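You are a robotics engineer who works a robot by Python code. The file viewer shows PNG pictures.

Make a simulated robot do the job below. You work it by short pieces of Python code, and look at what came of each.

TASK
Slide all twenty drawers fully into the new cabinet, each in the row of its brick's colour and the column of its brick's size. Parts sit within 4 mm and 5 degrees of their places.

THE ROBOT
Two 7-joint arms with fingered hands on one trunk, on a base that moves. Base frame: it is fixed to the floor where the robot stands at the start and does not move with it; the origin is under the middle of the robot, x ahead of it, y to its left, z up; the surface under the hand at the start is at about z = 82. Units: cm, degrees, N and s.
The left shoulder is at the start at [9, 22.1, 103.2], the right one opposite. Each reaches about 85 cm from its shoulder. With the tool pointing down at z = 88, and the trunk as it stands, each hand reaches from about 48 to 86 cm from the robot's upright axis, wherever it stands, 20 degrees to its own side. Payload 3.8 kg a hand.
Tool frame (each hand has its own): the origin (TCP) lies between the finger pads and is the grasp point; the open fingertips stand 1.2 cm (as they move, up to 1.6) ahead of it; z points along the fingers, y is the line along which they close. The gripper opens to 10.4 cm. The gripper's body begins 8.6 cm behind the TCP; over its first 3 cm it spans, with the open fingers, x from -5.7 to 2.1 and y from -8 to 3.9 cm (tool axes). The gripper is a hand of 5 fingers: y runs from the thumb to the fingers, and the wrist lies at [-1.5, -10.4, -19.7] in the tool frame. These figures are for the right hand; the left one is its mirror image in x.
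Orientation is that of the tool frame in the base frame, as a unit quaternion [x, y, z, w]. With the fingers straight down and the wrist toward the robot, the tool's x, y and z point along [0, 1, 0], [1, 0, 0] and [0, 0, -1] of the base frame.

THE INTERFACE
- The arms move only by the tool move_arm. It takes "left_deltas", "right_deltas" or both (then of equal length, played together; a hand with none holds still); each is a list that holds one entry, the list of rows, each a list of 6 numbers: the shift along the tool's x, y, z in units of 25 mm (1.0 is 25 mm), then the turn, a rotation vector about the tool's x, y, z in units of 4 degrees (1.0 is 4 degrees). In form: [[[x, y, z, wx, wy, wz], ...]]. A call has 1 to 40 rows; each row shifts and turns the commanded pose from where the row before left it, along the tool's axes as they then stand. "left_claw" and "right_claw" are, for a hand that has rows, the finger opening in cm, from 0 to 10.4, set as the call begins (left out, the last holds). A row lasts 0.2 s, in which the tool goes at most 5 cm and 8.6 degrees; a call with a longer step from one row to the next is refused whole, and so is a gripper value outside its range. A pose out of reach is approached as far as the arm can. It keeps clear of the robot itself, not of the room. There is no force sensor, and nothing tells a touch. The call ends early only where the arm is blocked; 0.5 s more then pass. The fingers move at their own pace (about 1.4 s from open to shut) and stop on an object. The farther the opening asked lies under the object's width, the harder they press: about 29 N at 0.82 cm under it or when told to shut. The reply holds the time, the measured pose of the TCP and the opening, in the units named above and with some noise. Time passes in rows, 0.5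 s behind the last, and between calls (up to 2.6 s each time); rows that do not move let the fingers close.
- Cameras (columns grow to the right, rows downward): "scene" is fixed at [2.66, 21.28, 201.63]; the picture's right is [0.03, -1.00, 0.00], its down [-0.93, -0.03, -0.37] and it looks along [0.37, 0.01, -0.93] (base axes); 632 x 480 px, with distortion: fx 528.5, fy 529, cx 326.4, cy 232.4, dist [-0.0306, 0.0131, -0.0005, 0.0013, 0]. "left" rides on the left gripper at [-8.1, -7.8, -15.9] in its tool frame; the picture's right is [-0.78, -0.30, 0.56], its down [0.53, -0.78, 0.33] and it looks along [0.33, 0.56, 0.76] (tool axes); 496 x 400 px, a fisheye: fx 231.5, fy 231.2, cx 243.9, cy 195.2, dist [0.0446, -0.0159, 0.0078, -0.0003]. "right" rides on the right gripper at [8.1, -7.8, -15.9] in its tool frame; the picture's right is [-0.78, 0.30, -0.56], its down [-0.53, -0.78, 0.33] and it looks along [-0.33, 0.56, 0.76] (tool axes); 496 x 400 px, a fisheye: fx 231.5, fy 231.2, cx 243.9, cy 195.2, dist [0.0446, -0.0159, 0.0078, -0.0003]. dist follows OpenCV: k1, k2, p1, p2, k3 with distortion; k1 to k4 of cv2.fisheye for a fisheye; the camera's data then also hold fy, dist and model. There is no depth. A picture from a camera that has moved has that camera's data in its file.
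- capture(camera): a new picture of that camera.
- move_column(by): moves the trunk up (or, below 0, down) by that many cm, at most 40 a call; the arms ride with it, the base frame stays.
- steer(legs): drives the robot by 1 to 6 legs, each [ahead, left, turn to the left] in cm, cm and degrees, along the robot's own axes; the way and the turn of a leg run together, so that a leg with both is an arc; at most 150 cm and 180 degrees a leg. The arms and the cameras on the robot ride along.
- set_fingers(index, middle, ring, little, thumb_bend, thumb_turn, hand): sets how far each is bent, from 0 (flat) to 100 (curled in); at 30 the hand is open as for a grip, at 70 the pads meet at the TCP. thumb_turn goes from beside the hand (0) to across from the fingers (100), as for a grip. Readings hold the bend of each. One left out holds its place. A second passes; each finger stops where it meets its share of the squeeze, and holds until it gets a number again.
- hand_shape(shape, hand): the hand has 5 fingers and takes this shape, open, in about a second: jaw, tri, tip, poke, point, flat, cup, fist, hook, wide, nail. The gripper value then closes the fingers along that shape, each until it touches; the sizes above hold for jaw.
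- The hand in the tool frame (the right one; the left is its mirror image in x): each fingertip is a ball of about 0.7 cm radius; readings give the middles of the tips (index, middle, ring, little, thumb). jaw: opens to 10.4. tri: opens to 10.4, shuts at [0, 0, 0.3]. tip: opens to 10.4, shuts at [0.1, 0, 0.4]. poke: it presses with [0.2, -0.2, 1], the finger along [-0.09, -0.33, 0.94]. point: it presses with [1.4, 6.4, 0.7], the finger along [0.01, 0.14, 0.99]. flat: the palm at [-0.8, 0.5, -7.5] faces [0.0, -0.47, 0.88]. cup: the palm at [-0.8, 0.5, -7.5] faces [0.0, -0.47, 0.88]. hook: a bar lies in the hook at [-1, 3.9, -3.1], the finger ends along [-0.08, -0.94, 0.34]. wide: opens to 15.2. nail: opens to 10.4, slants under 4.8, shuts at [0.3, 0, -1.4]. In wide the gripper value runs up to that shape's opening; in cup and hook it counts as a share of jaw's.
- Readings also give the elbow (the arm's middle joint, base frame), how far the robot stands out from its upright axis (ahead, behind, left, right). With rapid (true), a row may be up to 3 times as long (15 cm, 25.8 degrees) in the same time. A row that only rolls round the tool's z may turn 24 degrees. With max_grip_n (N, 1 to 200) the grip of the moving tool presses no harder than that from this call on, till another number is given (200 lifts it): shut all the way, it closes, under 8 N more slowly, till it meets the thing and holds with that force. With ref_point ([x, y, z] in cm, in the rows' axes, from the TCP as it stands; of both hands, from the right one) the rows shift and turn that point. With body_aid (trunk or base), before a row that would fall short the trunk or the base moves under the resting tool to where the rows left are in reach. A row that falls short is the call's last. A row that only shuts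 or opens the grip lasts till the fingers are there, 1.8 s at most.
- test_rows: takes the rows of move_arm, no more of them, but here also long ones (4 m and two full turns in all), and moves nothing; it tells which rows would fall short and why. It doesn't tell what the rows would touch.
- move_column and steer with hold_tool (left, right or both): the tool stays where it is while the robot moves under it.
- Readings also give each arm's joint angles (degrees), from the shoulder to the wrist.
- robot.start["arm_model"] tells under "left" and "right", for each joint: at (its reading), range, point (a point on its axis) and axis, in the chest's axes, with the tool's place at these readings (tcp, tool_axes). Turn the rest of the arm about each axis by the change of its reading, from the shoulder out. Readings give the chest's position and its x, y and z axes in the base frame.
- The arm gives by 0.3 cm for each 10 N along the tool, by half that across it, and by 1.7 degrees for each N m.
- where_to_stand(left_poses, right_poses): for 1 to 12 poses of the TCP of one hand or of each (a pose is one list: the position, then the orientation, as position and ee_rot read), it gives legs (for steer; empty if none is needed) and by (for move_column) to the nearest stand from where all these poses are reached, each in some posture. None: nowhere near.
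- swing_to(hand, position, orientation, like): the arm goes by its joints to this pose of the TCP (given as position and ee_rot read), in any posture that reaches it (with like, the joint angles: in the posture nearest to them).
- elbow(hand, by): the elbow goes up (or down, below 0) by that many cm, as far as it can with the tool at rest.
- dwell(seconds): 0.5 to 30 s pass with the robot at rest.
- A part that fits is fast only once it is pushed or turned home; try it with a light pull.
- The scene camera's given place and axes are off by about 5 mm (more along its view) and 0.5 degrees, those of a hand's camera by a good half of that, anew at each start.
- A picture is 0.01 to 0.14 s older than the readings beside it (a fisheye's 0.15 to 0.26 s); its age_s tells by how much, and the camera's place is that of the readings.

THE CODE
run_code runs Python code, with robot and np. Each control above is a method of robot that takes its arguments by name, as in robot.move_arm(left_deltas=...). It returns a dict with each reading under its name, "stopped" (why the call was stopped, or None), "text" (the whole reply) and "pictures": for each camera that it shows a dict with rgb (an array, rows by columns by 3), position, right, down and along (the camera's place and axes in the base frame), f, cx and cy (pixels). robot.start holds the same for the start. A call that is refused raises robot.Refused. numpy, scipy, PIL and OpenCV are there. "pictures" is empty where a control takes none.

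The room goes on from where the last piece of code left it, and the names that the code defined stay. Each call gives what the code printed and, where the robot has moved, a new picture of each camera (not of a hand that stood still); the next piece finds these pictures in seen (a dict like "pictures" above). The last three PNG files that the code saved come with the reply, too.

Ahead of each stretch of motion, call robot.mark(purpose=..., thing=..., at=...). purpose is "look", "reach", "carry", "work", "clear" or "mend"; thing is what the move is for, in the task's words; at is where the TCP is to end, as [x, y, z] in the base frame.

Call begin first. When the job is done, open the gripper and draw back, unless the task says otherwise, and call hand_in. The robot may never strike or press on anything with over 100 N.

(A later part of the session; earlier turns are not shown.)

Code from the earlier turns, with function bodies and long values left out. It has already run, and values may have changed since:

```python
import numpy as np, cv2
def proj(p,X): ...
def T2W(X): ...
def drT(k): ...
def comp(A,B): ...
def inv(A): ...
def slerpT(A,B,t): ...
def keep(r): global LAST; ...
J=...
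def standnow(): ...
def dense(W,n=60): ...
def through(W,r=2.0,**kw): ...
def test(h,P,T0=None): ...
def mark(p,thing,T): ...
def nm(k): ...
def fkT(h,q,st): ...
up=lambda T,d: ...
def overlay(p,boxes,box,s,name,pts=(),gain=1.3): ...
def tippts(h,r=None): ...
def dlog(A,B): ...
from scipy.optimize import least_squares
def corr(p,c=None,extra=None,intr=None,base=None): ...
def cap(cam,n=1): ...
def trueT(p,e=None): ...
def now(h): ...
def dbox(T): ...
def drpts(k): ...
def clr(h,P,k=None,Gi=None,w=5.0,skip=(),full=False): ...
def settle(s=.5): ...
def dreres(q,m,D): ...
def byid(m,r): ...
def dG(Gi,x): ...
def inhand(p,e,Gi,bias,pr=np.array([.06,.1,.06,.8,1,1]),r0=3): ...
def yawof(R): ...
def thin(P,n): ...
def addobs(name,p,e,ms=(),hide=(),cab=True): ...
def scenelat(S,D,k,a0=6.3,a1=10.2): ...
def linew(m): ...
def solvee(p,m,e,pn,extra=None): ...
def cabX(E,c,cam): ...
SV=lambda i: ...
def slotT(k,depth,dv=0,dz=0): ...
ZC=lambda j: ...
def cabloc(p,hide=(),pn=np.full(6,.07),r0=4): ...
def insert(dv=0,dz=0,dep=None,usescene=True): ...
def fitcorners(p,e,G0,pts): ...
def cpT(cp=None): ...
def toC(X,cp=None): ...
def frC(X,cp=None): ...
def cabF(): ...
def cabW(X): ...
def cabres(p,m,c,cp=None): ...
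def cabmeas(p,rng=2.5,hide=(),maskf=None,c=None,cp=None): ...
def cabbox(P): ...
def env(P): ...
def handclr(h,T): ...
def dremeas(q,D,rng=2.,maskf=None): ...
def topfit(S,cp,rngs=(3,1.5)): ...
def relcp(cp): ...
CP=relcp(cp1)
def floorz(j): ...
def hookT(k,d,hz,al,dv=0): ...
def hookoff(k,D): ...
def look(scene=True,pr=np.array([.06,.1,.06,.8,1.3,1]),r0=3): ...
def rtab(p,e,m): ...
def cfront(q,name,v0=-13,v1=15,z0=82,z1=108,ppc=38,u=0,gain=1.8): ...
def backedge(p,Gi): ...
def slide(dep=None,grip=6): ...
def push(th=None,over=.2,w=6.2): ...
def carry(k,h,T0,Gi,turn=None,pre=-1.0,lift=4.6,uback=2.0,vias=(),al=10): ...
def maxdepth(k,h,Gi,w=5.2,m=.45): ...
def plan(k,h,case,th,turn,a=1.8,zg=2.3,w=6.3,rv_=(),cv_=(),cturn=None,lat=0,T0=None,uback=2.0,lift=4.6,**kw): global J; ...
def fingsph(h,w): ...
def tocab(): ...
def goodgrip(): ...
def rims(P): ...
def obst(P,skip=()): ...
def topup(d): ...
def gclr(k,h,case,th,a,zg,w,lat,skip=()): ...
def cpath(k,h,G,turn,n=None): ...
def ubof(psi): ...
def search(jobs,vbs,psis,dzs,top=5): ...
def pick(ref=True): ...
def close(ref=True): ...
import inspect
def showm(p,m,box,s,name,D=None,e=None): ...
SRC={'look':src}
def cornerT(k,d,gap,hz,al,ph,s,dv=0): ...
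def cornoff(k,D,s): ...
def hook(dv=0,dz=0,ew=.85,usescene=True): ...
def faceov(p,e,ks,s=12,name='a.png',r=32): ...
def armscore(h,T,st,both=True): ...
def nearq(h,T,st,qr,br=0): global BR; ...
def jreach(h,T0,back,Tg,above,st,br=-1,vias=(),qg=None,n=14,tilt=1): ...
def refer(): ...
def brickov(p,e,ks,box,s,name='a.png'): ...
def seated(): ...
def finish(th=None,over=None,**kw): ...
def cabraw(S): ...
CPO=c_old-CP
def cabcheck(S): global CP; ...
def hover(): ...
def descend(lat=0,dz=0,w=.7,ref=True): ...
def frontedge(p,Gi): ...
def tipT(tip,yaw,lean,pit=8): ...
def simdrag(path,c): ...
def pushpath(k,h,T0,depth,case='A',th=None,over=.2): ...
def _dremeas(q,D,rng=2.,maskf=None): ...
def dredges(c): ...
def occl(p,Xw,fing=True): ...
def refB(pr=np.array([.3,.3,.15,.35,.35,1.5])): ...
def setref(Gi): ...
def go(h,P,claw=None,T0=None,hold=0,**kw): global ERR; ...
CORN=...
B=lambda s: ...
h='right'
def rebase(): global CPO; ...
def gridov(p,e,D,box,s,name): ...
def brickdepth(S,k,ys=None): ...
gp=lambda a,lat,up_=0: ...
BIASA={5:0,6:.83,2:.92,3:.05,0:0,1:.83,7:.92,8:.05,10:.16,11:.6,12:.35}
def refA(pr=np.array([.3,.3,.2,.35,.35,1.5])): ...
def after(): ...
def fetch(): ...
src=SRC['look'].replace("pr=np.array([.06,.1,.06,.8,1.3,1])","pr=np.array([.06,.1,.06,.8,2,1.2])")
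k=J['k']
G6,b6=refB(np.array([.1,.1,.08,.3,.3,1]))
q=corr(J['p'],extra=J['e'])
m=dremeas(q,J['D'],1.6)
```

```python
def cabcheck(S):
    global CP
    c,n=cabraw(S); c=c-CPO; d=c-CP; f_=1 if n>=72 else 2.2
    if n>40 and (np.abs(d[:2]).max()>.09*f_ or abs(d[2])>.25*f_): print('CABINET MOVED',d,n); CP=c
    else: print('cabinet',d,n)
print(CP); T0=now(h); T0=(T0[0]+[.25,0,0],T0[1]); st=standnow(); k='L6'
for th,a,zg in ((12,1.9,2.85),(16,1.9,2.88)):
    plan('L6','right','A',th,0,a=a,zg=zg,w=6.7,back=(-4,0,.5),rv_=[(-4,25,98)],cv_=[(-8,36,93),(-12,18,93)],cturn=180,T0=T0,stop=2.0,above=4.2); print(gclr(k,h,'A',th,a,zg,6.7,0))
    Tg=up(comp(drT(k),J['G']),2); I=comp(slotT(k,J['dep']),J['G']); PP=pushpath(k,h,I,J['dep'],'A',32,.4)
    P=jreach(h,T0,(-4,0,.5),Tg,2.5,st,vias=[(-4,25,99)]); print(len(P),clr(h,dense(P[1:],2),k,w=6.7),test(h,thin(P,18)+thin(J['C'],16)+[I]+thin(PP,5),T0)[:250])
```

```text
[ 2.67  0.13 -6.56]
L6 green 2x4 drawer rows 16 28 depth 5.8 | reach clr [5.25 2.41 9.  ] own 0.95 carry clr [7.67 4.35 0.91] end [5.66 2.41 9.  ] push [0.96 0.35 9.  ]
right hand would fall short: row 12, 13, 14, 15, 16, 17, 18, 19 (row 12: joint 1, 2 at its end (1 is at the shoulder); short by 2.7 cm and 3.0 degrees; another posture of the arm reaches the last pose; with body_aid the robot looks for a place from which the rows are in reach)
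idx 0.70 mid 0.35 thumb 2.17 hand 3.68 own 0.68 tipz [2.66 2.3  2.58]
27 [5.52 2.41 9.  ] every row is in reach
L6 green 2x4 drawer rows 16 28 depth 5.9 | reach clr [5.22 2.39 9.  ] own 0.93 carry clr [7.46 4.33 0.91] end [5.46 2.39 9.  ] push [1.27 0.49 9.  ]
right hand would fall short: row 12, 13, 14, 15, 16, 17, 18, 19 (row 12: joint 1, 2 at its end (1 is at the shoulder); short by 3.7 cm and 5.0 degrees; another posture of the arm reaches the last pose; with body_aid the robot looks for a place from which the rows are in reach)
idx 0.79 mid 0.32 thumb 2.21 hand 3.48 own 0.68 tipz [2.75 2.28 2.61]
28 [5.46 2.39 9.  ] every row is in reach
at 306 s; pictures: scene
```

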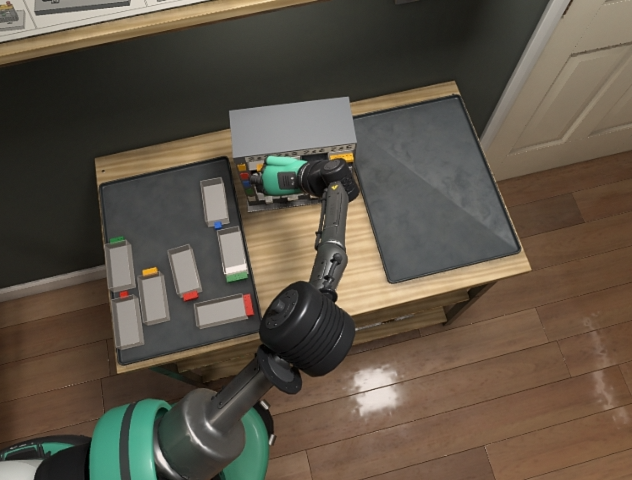

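```python
def jreach(h,T0,back,Tg,above,st,br=-1,vias=(),qg=None,n=14,f=1):
    q0=np.array(LAST[h+'_joint angles']); A=(T0[0]+np.array(back,float),T0[1]); B=up(Tg,above)
    qa,_=nearq(h,A,st,q0); qb,s_=nearq(h,B,st,qa if qg is None else qg,br); W=[T0]
    pts=np.array([A[0],*vias,B[0]]); l_=np.r_[0,np.cumsum(np.linalg.norm(np.diff(pts,axis=0),axis=1))]; l_/=l_[-1]
    for t in np.linspace(0,1,n):
        F=slerpT(slerpT(A,B,t),fkT(h,qa+(qb-qa)*t,st)[0],f); W.append((np.array([np.interp(t,l_,pts[:,i]) for i in range(3)]),F[1]))
    W[1]=A; W[-1]=B
    return through(W+[Tg],r=1.6,vend=.2)
plan('L6','right','A',14,0,a=1.9,zg=2.88,w=6.7,back=(-4,0,.5),rv_=[(-4,25,98)],cv_=[(-8,36,93),(-12,18,93)],cturn=180,T0=T0,stop=2.0,above=4.2)
Tg=up(comp(drT(k),J['G']),2); I=comp(slotT(k,J['dep']),J['G']); res_=[]
for via in ((-4,25,99),(-3,25,95)):
  for f_ in (.2,.4,.6,.8,1):
    P=jreach(h,T0,(-4,0,.5),Tg,2.5,st,vias=[via],f=f_); tx=test(h,P+thin(J['C'],39-len(P))+[I],T0); print(via,f_,len(P),clr(h,dense(P[1:],2),k,w=6.7),tx[:150])
    if tx.startswith('every'): res_.append((len(P),P))
```

```text
L6 green 2x4 drawer rows 16 28 depth 5.9 | reach clr [5.24 2.41 9.  ] own 0.95 carry clr [7.58 4.35 0.91] end [5.57 2.41 9.  ] push [1.14 0.42 9.  ]
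right hand would fall short: row 12, 13, 14, 15, 16, 17, 18, 19 (row 12: joint 1, 2 at its end (1 is at the shoulder); short by 3.2 cm and 4.0 degrees; another posture of the arm reaches the last pose; with body_aid the robot looks for a place from which the rows are in reach)
(-4, 25, 99) 0.2 16 [5.28 2.41 9.  ] right hand would fall short: row 12, 13, 14, 15, 16, 17, 18, 19, 20 (row 12: joint 1, 2 at its end (1 is at the shoulder); short by 1.7 cm and 3.0 deg
(-4, 25, 99) 0.4 17 [5.35 2.41 9.  ] right hand would fall short: row 13, 14, 15, 16, 17, 18, 19, 20 (row 13: joint 1, 2 at its end (1 is at the shoulder); short by 1.9 cm and 5.0 degrees
(-4, 25, 99) 0.6 20 [5.42 2.41 9.  ] every row is in reach
(-4, 25, 99) 0.8 24 [5.45 2.41 9.  ] every row is in reach
(-4, 25, 99) 1 28 [5.47 2.41 9.  ] every row is in reach
(-3, 25, 95) 0.2 16 [5.06 2.41 9.  ] right hand would fall short: row 12, 13, 14, 15, 16, 17, 18, 19, 20 (row 12: joint 1, 2 at its end (1 is at the shoulder); short by 2.3 cm and 4.0 deg
(-3, 25, 95) 0.4 17 [5.3  2.41 9.  ] right hand would fall short: row 13, 14, 15, 16, 17, 18, 19, 20 (row 13: joint 1, 2 at its end (1 is at the shoulder); short by 2.4 cm and 6.0 degrees
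(-3, 25, 95) 0.6 20 [5.38 2.41 9.  ] every row is in reach
(-3, 25, 95) 0.8 24 [5.42 2.41 9.  ] every row is in reach
(-3, 25, 95) 1 28 [5.45 2.41 9.  ] every row is in reach
at 306 s; pictures: scene
```

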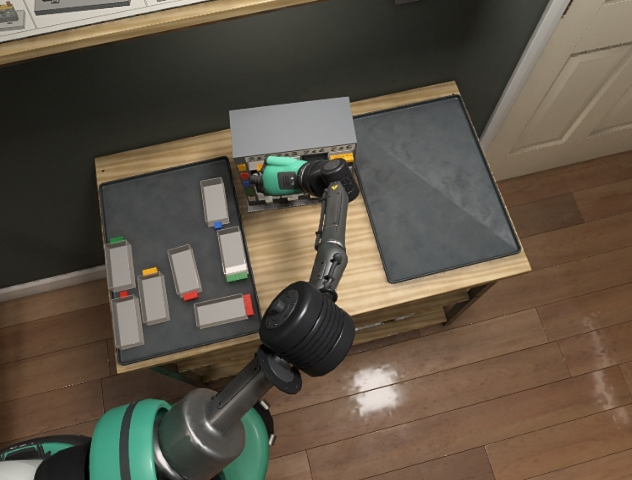

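```python
J['P']=jreach(h,T0,(-4,0,.5),Tg,2.5,st,vias=[(-3,25,96)],f=.7); assert test(h,J['P']+thin(J['C'],39-len(J['P']))+[I],T0).startswith('every'); hover()
```

```text
right t=310.8 rows=22 err [ 0.07  0.04 -0.25  0.07  0.19 -0.14] w 6.71 q [ 61  18 -52  50  90 -85 -64]
own drawer vs map [-0.17  0.13  0.   -0.   -0.   -0.07] {2: 0.19, 3: -0.61, 5: -0.78, 6: 0.45, 10: 0.65, 11: 0.26, 13: -0.75} others e [-0.14  0.16 -0.09 -0.   -0.17 -0.28]
tips [ 2.92 -4.15  4.47  1.27 -4.23  4.02  2.17  3.91  4.37]
at 311 s; pictures: scene, right, a.png
```

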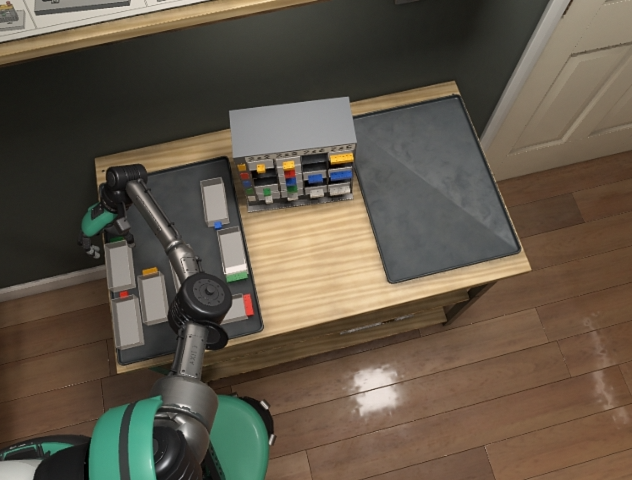

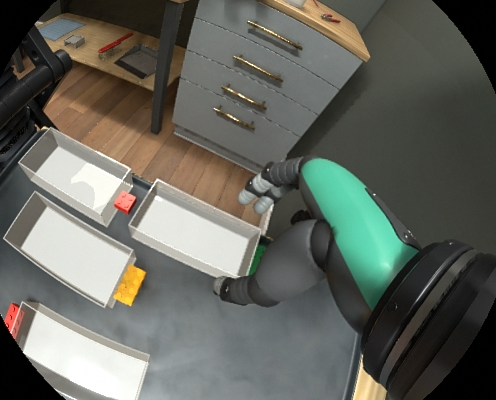

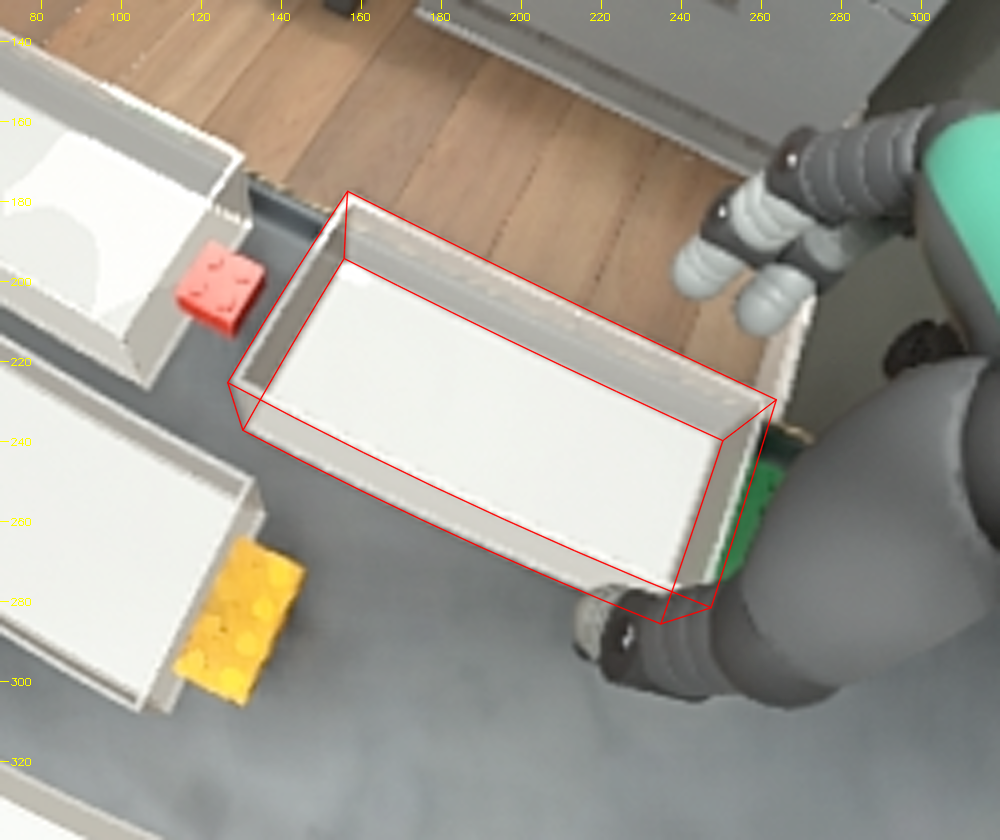

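```python
G6,x,info,m=inhand(J['pre'],np.zeros(6),comp(inv(J['Th']),J['Dh']),BIASA,np.array([.3,.3,.3,.35,.35,1.5]),3); print(x,info)
descend(dz=float(np.clip(x[2]*.8,-.25,0))); after()
```

```text
[ 0.08 -0.18 -0.48  0.11  0.06  0.  ] {2: (15, -0.06), 3: (15, 0.07), 5: (18, -0.05), 6: (18, 0.0), 10: (11, -0.01), 11: (9, -0.02), 12: (6, -0.01)}
right t=311.8 rows=3 err [ 0.02  0.14  0.19  0.    0.21 -0.2 ] w 6.71 q [ 61  17 -52  47  89 -84 -67]
tips [ 2.79 -4.12  2.65  1.14 -4.2   2.2   2.05  3.95  2.56]
width 4.77 [[0.9, 2.97, 0.39], [-0.87, 2.95, 0.37]] [0.07, -3.27, 0.28]
e [-0.03  0.06 -0.02 -0.03 -0.04 -0.12] ['L5'] moved [ 0.    0.14 -0.   -0.   -0.   -0.16] vs plan [ 0.07  0.15 -0.02 -0.02  0.22  0.07] {2: 0.82, 3: -0.08, 5: -0.06, 6: 0.94, 10: 0.07, 11: 0.98, 13: 0.99} tips y [-3.12 -3.1   3.12]
6-dof [ 0.03 -0.02 -0.07 -0.12 -0.17 -0.04] {2: (13, -0.02), 3: (14, 0.09), 5: (12, -0.06), 6: (16, 0.06), 10: (11, 0.06), 11: (8, 0.1)} far end shift [ 0.04 -0.04 -0.04]
{2: 0.88, 3: 0.08, 5: -0.06, 6: 0.93, 10: 0.18, 11: 0.78, 13: 1.36}
[7.58 4.37 0.91] every row is in reach
right t=319.2 rows=28 err [-0.03 -0.08  0.05 -0.18 -0.26  0.08] w 4.59 q [ 38  92 -59 105  35 -62 136]
cabinet [ 0. -0.  0.] 77
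e [-0.03  0.06 -0.11 -0.17 -0.16 -0.03] n 38 rms 0.27 slip [-0.01 -0.05  0.02  0.42  0.77 -0.11] {2: (9, 0.05), 3: (13, 0.02), 5: (12, 0.09), 6: (18, -0.05), 10: (11, -0.0), 11: (8, -0.06), 13: (1, -0.56)}
corner: vision [-0.61  0.31  0.49  0.2   9.65  7.93] kinem [-0.86  0.34  0.4   0.2   9.54  7.99] scene [0.01, 0.2, 24.0]
at 320 s; pictures: scene, right, a.png
```

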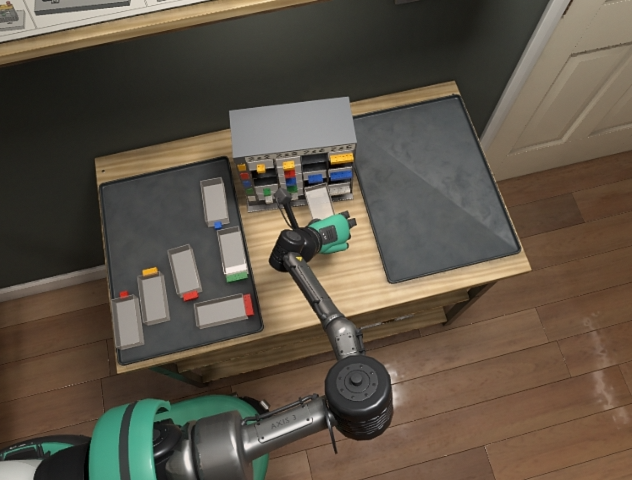

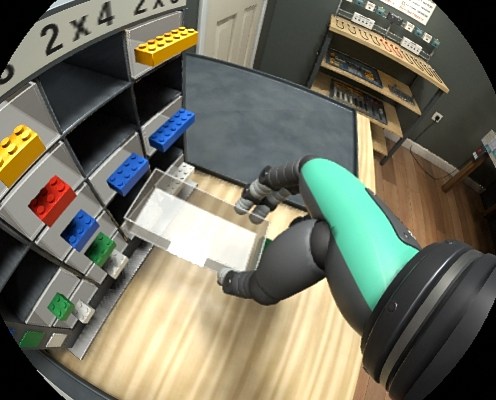

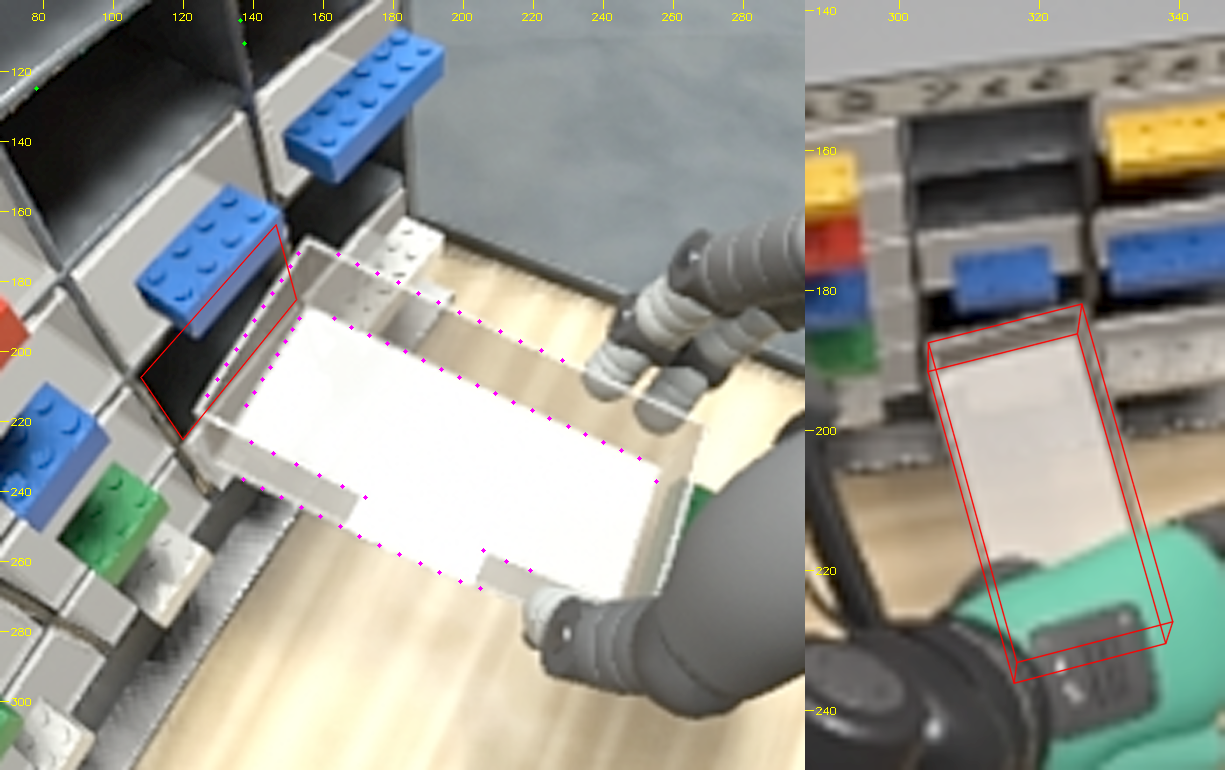

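```python
src=inspect.getsource(hover).replace("p=cap(h,5); J['pre']","settle(); p=cap(h,5); J['pre']"); exec(src)
J['dep']=min(maxdepth(k,h,J['Gn'],m=.65),6); print(J['dep'],[clr(h,[comp(slotT(k,d),inv(J['Gn']))],k)[:2].round(1) for d in (2,3,4,5,6)]); finish(th=30,over=.4)
```

```text
5.900000000000004 [array([2.9, 4.4]), array([2.2, 3.4]), array([1.7, 2.5]), array([1.4, 1.6]), array([1.3, 0.6])]
dv -0.0 [3.36 5.07 9.  ]
right t=321.6 rows=8 err [-0.06  0.07  0.14 -0.04  0.19  0.09] w 4.59 q [ 45  78 -54  94  39 -82 124]
far edge (0.07, 61.3) (-1.61, 53.2) slip [-0.    0.01  0.01  0.05 -0.47  0.32] {2: (8, 0.04), 3: (12, -0.15), 5: (9, 0.07), 6: (16, -0.03)}
at entry [ 1.55  0.    0.09 -0.03  0.79  0.66]
cabinet [ 0.   -0.    0.01] 76
front edge (-0.1, 43.9) (-0.06, 51.1)
right t=323.1 rows=5 err [-0.17  0.02 -0.3   0.   -0.09  0.27] w 4.63 q [ 50  68 -53  82  35 -84 118]
cabinet [-0.02 -0.01  0.12] 72
depth 5.95
[1.13 0.7  9.  ] 0.46 every row is in reach
right t=327.4 rows=11 err [-0.37  0.13  0.05  0.31  0.24 -0.25] w 6.23 q [ 44  72 -56  94  28 -76 138]
cabinet [ 0.    0.   -0.01] 75
tip vs front [-2.05 -0.24  1.58]
at 327 s; pictures: scene, right, b.png, c.png, d.png
```

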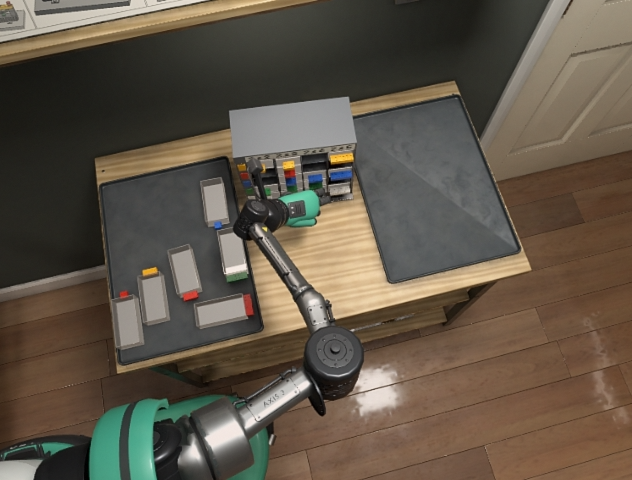

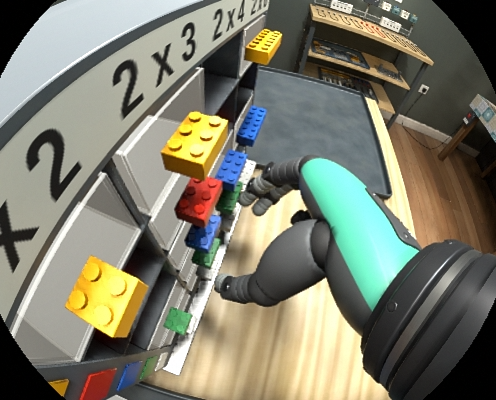

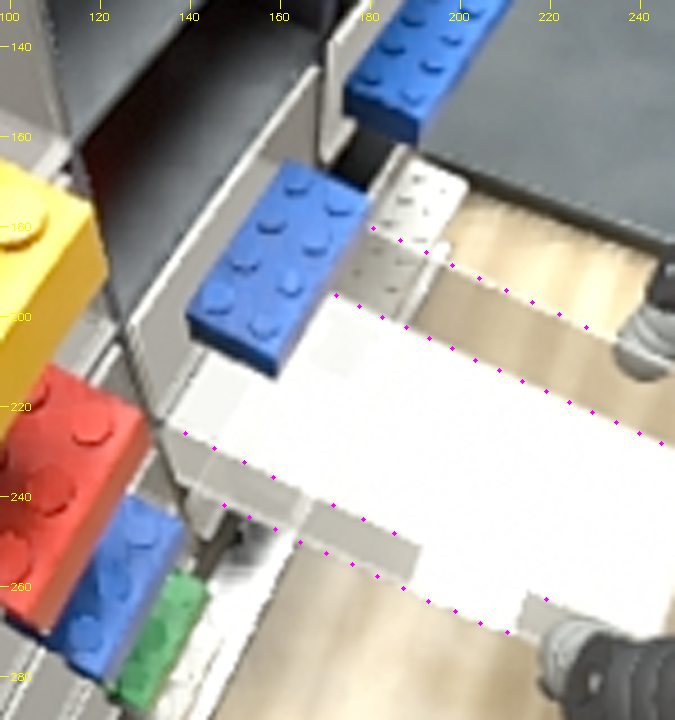

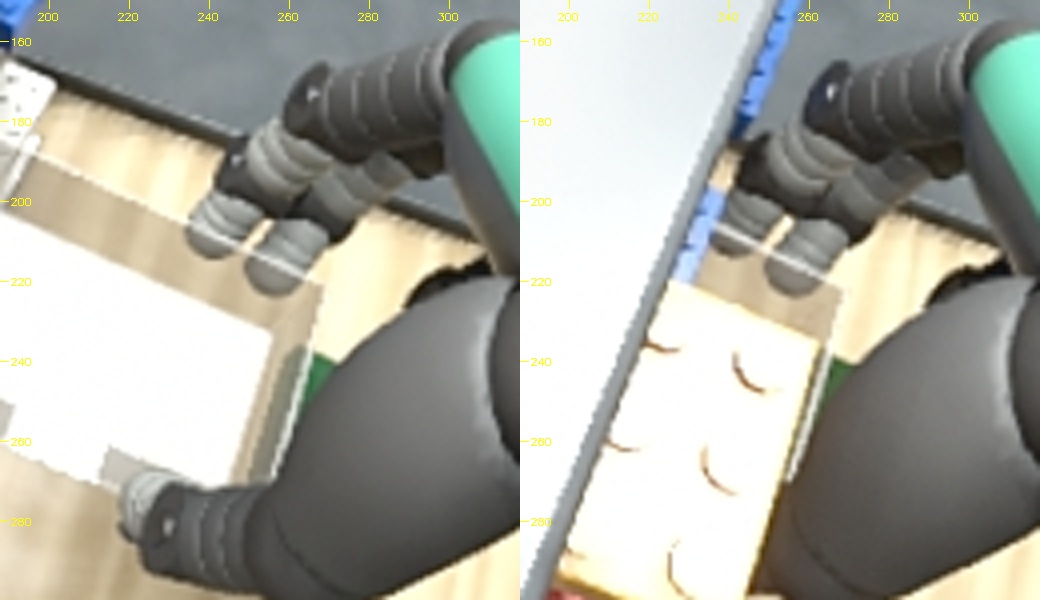

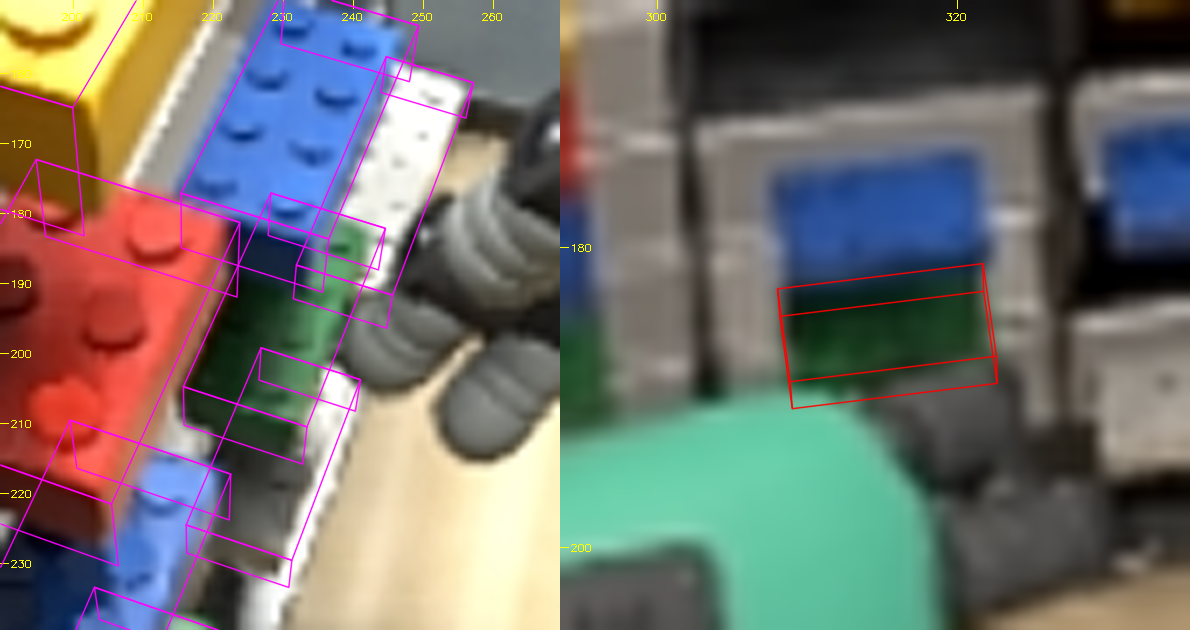

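```python
T0=now(h); T0=(T0[0]+[.25,0,0],T0[1]); k='L2'
plan('L2','right','A',14,0,a=1.9,zg=2.82,w=6.7,back=(-4,0,.5),rv_=[(-9,8,92)],cv_=[(-14,8,91)],cturn=0,T0=T0,stop=2.0,above=4.2); print(gclr(k,h,'A',14,1.9,2.82,6.7,0))
I=comp(slotT(k,J['dep']),J['G']); PP=pushpath(k,h,I,J['dep'],'A',30,.4); print(clr(h,dense(PP,2),k,w=6.2),test(h,thin(J['P'],12)+[comp(drT(k),J['G'])]+thin(J['C'],14)+[I]+thin(PP,8),T0)[:250]); print(clr(h,J['C'],k,inv(J['G']),full=True)[:,2].round(1))
```

```text
L2 green 2x6 drawer rows 10 12 depth 6.0 | reach clr [3.98 2.35 9.  ] own 0.92 carry clr [5.52 3.96 0.88] end [3.98 2.35 9.  ] push [1.08 0.4  9.  ]
every row is in reach
idx 0.70 mid 0.29 thumb 2.14 hand 2.30 own 0.68 tipz [2.66 2.25 2.55]
[1.12 0.67 9.  ] every row is in reach
[-0.   1.8  3.6  4.   5.7  5.8  4.8  3.6  2.9  2.3  1.3  0.9]
at 327 s; pictures: scene
```

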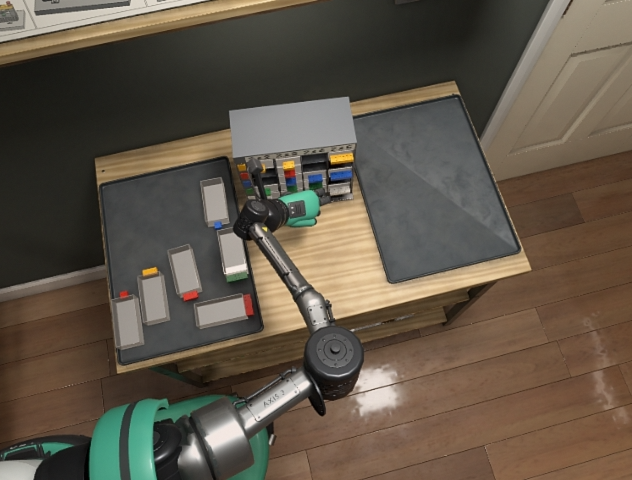

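```python
def hoverfetch():
    hover(); G6,x,info,m=inhand(J['pre'],np.zeros(6),comp(inv(J['Th']),J['Dh']),BIASA,np.array([.3,.3,.3,.35,.35,1.5]),3); print('hover 6-dof',x,info)
    assert len(info)>=4 and np.abs(dlog(drT(J['k']),J['Dh'])[:2]).max()<.6
    descend(dz=float(np.clip(x[2]*.6,-.15,.1))); after()
hoverfetch()
```

```text
right t=329.9 rows=10 err [-0.23  0.13  0.07 -0.2  -0.07  0.28] w 6.69 q [  42   63  -61  118   29 -105  144]
own drawer vs map [-0.13  0.09  0.   -0.    0.    0.15] {2: 0.65, 3: -0.02, 5: 0.02, 6: 0.64, 10: 0.19, 11: 0.58, 12: -0.42, 13: 0.43} others e [-0.08  0.06 -0.07 -0.06 -0.12 -0.11]
tips [ 2.74 -4.1   4.8   1.02 -3.99  4.31  1.9   4.22  4.63]
hover 6-dof [ 0.03 -0.06 -0.12  0.25  0.05 -0.05] {2: (14, 0.05), 3: (15, 0.14), 5: (18, 0.12), 6: (16, -0.07), 10: (11, 0.05), 11: (9, -0.01), 12: (7, -0.11)}
right t=331.5 rows=3 err [ 0.02 -0.2  -0.06 -0.28  0.01 -0.32] w 6.69 q [  40   61  -62  115   27 -103  145]
tips [ 2.83 -4.34  2.61  1.11 -4.22  2.12  2.06  3.98  2.42]
width 4.64 [[0.85, 2.98, 0.37], [-0.87, 2.89, 0.41]] [0.03, -3.27, 0.32]
e [0. 0. 0. 0. 0. 0.] [] moved [-0.22 -0.02 -0.   -0.   -0.    0.15] vs plan [-0.15  0.14  0.13  0.27  0.01  0.37] {2: 0.81, 3: -0.06, 5: -0.13, 6: 0.68, 10: 0.08, 11: 0.7, 13: 0.62} tips y [-3.1  -3.    3.16]
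6-dof [ 0.03 -0.01 -0.07  0.07 -0.02 -0.21] {2: (9, -0.04), 3: (14, 0.02), 5: (12, 0.0), 6: (16, -0.01), 10: (11, 0.0), 11: (8, 0.01)} far end shift [ 0.03 -0.04 -0.07]
{2: 0.85, 3: 0.04, 5: -0.04, 6: 0.79, 10: 0.14, 11: 0.64, 13: 0.92}
[5.4  3.84 0.88] every row is in reach
right t=336.2 rows=12 err [ 0.01  0.01 -0.26  0.32  0.13  0.38] w 4.58 q [ 32  93 -55  97  39 -54 130]
cabinet [ 0.   -0.    0.01] 77
e [ 0.01  0.02 -0.02  0.    0.01 -0.08] n 8 rms 0.36 slip [-0.09  0.14 -0.05  0.57  2.03 -1.06] {3: (3, 0.03), 6: (8, -0.15), 10: (4, 0.71), 11: (6, 0.07)}
corner: vision [-0.94  0.6  -0.24  1.05  7.86  7.27] kinem [-0.93  0.54 -0.31  1.03  7.84  7.28] scene [-0.16, -0.06, 14.0]
at 337 s; pictures: scene, right, a.png
```

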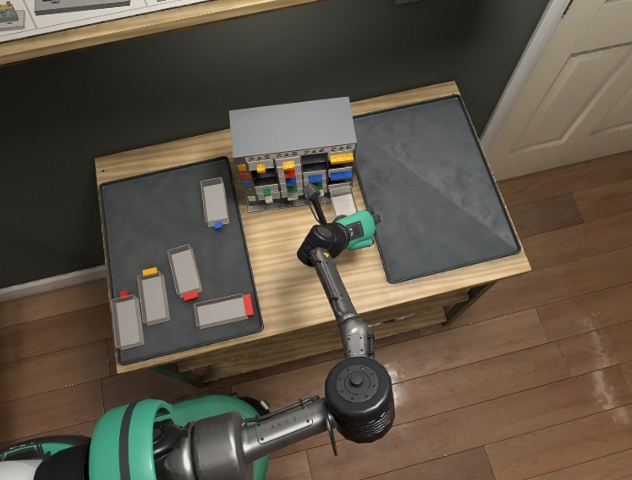

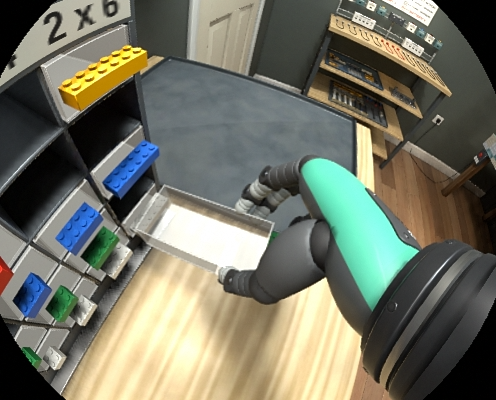

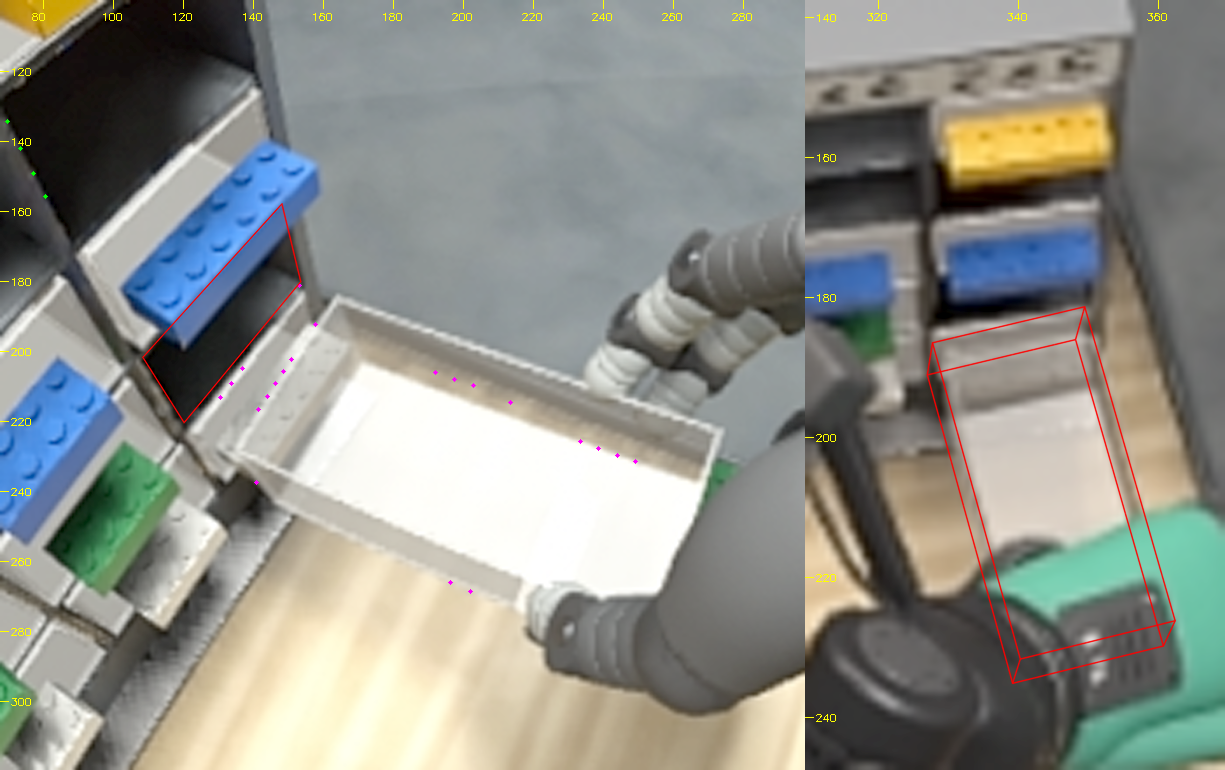

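```python
p=cap(h,6); S=cap('scene',6); T=trueT(p); q=corr(p); print(tippts(h)[[0,1,4]],LAST['right_width'])
c2=np.array([[164.5,184],[274,222.5],[133.5,229],[170,203],[268,237.5]]); X=np.array([[10.97,-2.59,3.36],[0,-2.59,3.36],[10.97,2.59,3.36],[10.85,-2.47,.13],[.12,-2.47,.13]])
f_=lambda x:np.r_[(proj(q,T2W(X@comp(T,dG(J['Gi'],x))[1].T+comp(T,dG(J['Gi'],x))[0]))-c2).ravel(),x[:3]/.3]
so=least_squares(f_,np.array([0,0,0,0,15.,0])); print(so.x,so.fun.round(1))
G2,x,info,mm=inhand(p,np.zeros(6),dG(J['Gi'],so.x),J['bias'],np.array([.2,.2,.15,2,3,2]),2.5); D=comp(T,G2); print(dlog(J['Gi'],G2),info,cornoff(k,D,J['s']))
print('tips in drawer',((p['tips'][[0,1,4]]@T[1].T+T[0]-D[0])@D[1]).round(2)); print('drawer clearance',obst(drpts(k)@D[1].T+D[0],(k,)).min(),toC(dbox(D)).round(1))
overlay(p,[dbox(D)],(100,160,300,300),5,'a.png'); c=proj(corr(S),T2W(D[0]+D[1]@[9,0,2]))[0].astype(int); overlay(S,[dbox(D)],(c[0]-30,c[1]-30,c[0]+30,c[1]+30),10,'b.png')
```

```text
[[ 0.94  2.74  0.44]
 [-0.98  2.85  0.43]
 [ 0.   -3.08  0.31]] 4.43
[-0.17  0.13 -0.25 -1.21 19.04 -2.79] [-1.3 -0.3  0.4 -0.4  0.2 -0.2  0.9  0.1 -0.2  0.5 -0.6  0.4 -0.8]
[-0.7  -0.07 -1.39 -0.48 19.38 -3.26] {2: (11, 0.0), 3: (7, -0.2), 5: (11, 0.02), 6: (16, -0.03), 10: (11, 0.02), 11: (9, 0.04)} [-1.79 -0.02 -3.01 -0.13 -8.26  4.7 ]
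tips in drawer [[ 3.26 -2.91  3.23]
 [ 1.66 -3.11  2.19]
 [ 2.1   2.86  2.79]]
drawer clearance 0.5514668974876394 [[-12.7 -12.5  87.9]
 [ -1.9 -11.5  86.3]
 [ -2.3  -6.4  86.3]
 [-13.1  -7.3  87.8]
 [-12.2 -12.4  91.2]
 [ -1.4 -11.5  89.6]
 [ -1.8  -6.3  89.6]
 [-12.7  -7.3  91.2]]
at 337 s; pictures: a.png, b.png
```

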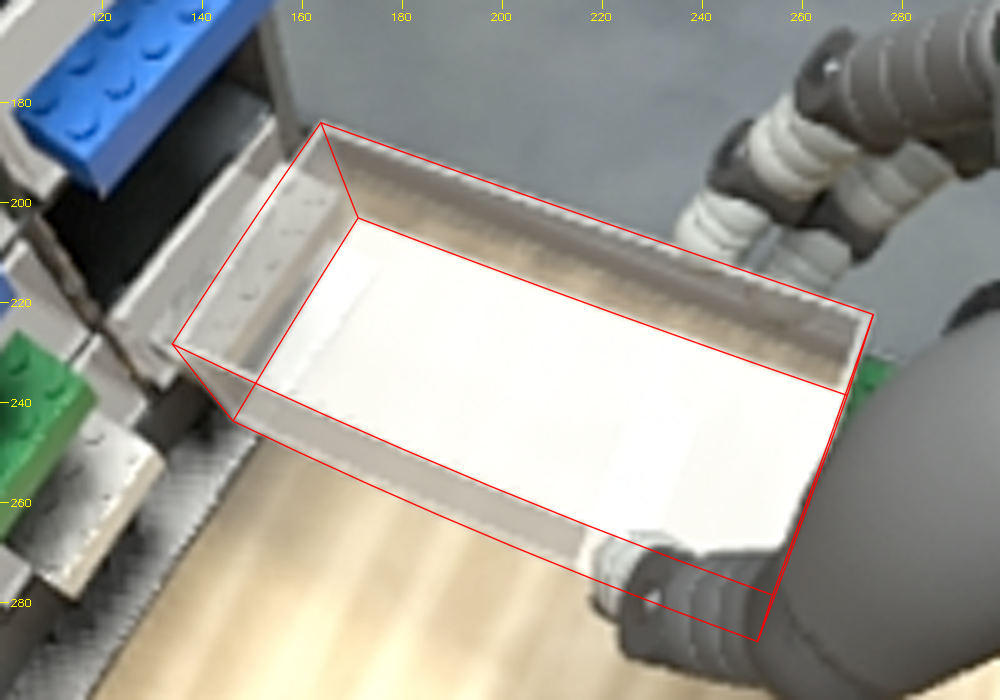

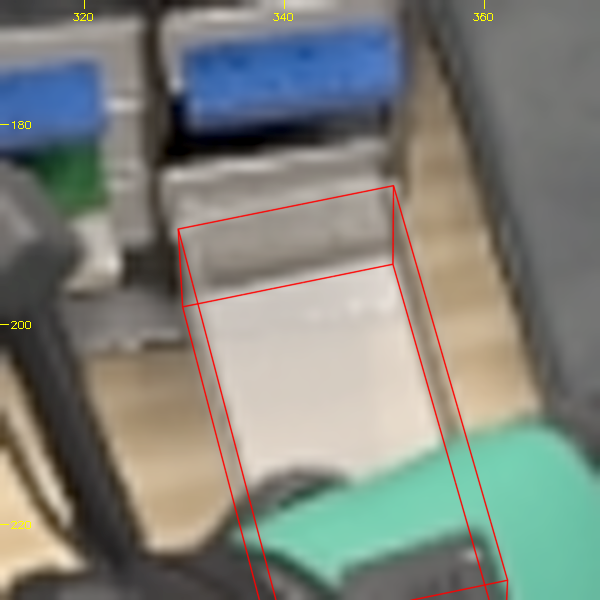

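```python
T2=comp(cornerT(k,-.8,.45,.45,10,8,J['s']),inv(G2)); u=cabF()[1][:,0]; P=[]
for t,b in ((.05,.6),(.3,1.2),(.6,1.4),(.85,1.0),(1,.45),(1,0)):
    Tt=slerpT(T,T2,t); P.append((Tt[0]-u*b,Tt[1]))
for Tt in P: print(cornoff(k,comp(Tt,G2),J['s']),clr(h,[Tt],k,G2))
tx=test(h,P+[comp(slotT(k,5.5),inv(G2))],T); print(tx); assert tx.startswith('every') and clr(h,dense(P,3),k,G2).min()>.5
mark('mend',nm(k),P[-1]); r=go(h,P,T0=T); settle(); J['Gn']=G2; look(r0=4)
```

```text
[-2.32  0.01 -2.84 -0.09 -7.35  4.86] [8.59 5.91 0.92]
[-2.59  0.13 -2.01  0.02 -2.78  5.69] [8.3  6.03 1.15]
[-2.48  0.27 -0.97  0.08  2.7   6.68] [7.92 6.16 1.15]
[-1.89  0.38 -0.09  0.05  7.26  7.5 ] [7.57 6.26 1.49]
[-1.25  0.45  0.45  0.   10.    8.  ] [7.34 6.31 1.27]
[-0.8   0.45  0.45  0.   10.    8.  ] [7.32 6.29 0.88]
every row is in reach
right t=338.3 rows=6 err [ 0.05 -0.05 -0.07  0.12 -0.12 -0.12] w 4.4 q [ 35  99 -70 101  11 -38 166]
cabinet [ 0.01 -0.    0.01] 76
e [-0.05  0.02 -0.07 -0.07 -0.1  -0.02] n 26 rms 0.27 slip [ 0.03 -0.    0.01 -0.07  0.24  0.1 ] {2: (11, -0.01), 3: (12, -0.11), 5: (12, -0.02), 6: (16, -0.01), 10: (11, -0.07), 11: (9, -0.18)}
corner: vision [-0.62  0.37  0.5  -0.01  9.96  7.9 ] kinem [-0.72  0.42  0.39  0.02  9.89  7.95] scene [-0.05, 0.24, 24.0]
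at 339 s; pictures: scene, right, a.png
```

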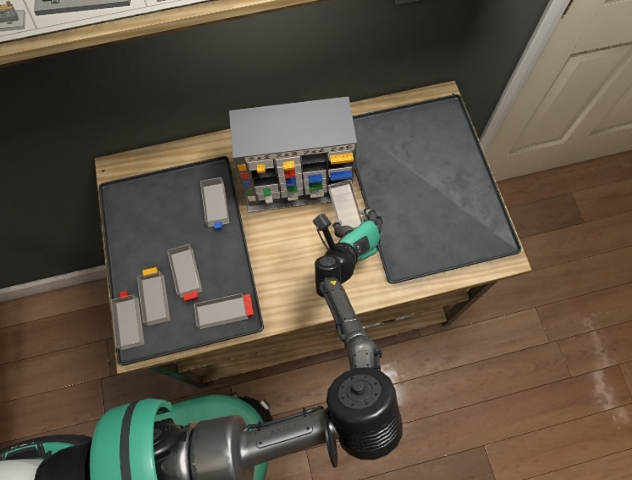

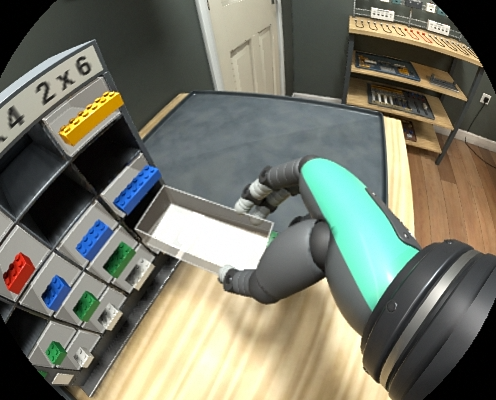

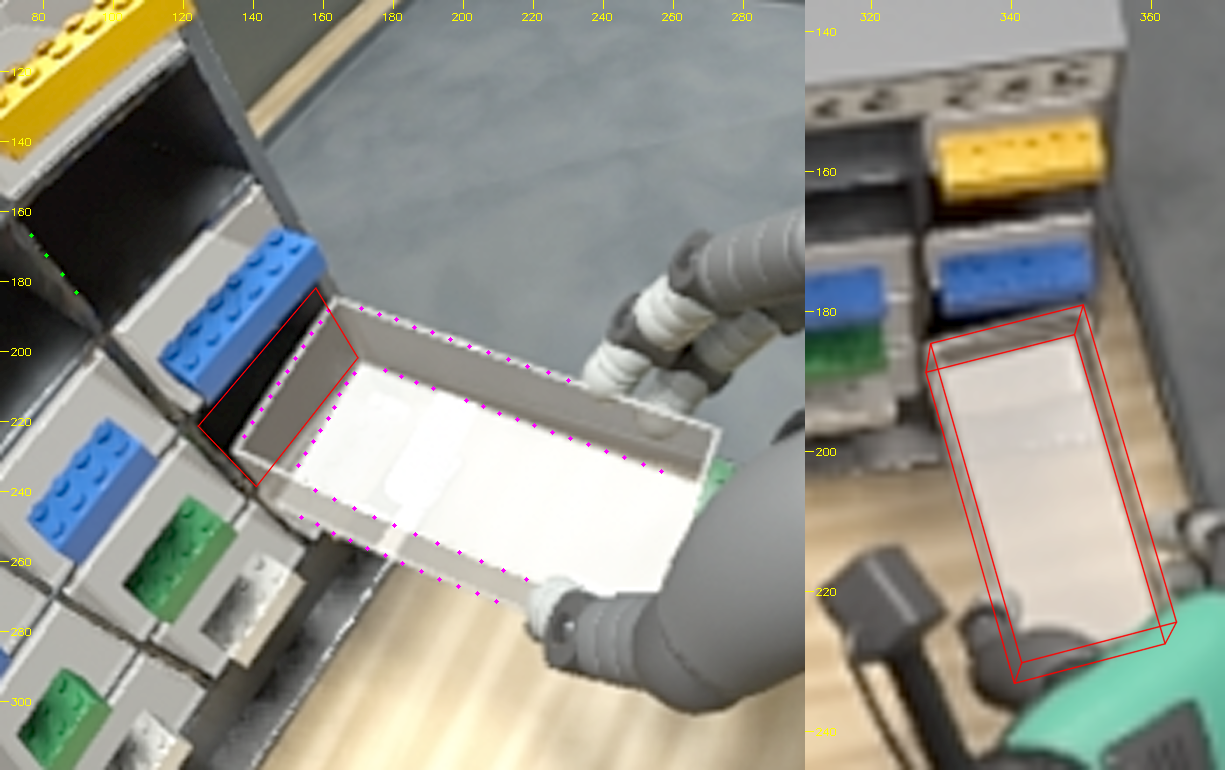

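```python
J['dep']=min(maxdepth(k,h,J['Gn'],m=.65),6); Q=[comp(cornerT(k,*a,J['s']),inv(J['Gn'])) for a in CORN]+[comp(slotT(k,J['dep']),inv(J['Gn']))]; tx=test(h,Q); print(J['dep'],tx,frontedge(J['p'],J['Gn'])); assert tx.startswith('every')
finish(th=31,over=.38)
```

```text
6 every row is in reach (-0.12, 62.5)
dv 0.03 [6.41 4.78 9.  ]
right t=340.9 rows=8 err [-0.09 -0.05  0.02 -0.03 -0.03  0.12] w 4.39 q [ 39  91 -60  97  32 -55 142]
far edge (0.05, 44.4) (0.11, 61.9) slip [-0.    0.    0.   -0.03 -0.32 -0.04] {2: (10, -0.0), 3: (11, 0.02), 5: (10, -0.01), 6: (18, -0.01), 11: (7, -0.02)}
at entry [ 1.41 -0.14 -0.04 -0.09  0.82  0.34]
cabinet [ 0.   -0.    0.01] 77
front edge (-0.12, 62.5) (-0.1, 89.8)
right t=342.8 rows=5 err [-0.19  0.05 -0.14  0.03  0.08 -0.18] w 4.45 q [ 43  81 -57  87  32 -59 133]
cabinet [ 0. -0.  0.] 76
depth 5.89
[2.03 0.69 9.  ] 0.49 every row is in reach
right t=347.1 rows=11 err [-0.26 -0.06 -0.16  0.17  0.23  0.14] w 6.19 q [ 44  76 -57  88  30 -67 136]
cabinet [ 0.    0.   -0.01] 75
tip vs front [-2.16 -0.07  1.52]
at 347 s; pictures: scene, right, b.png, c.png, d.png
```

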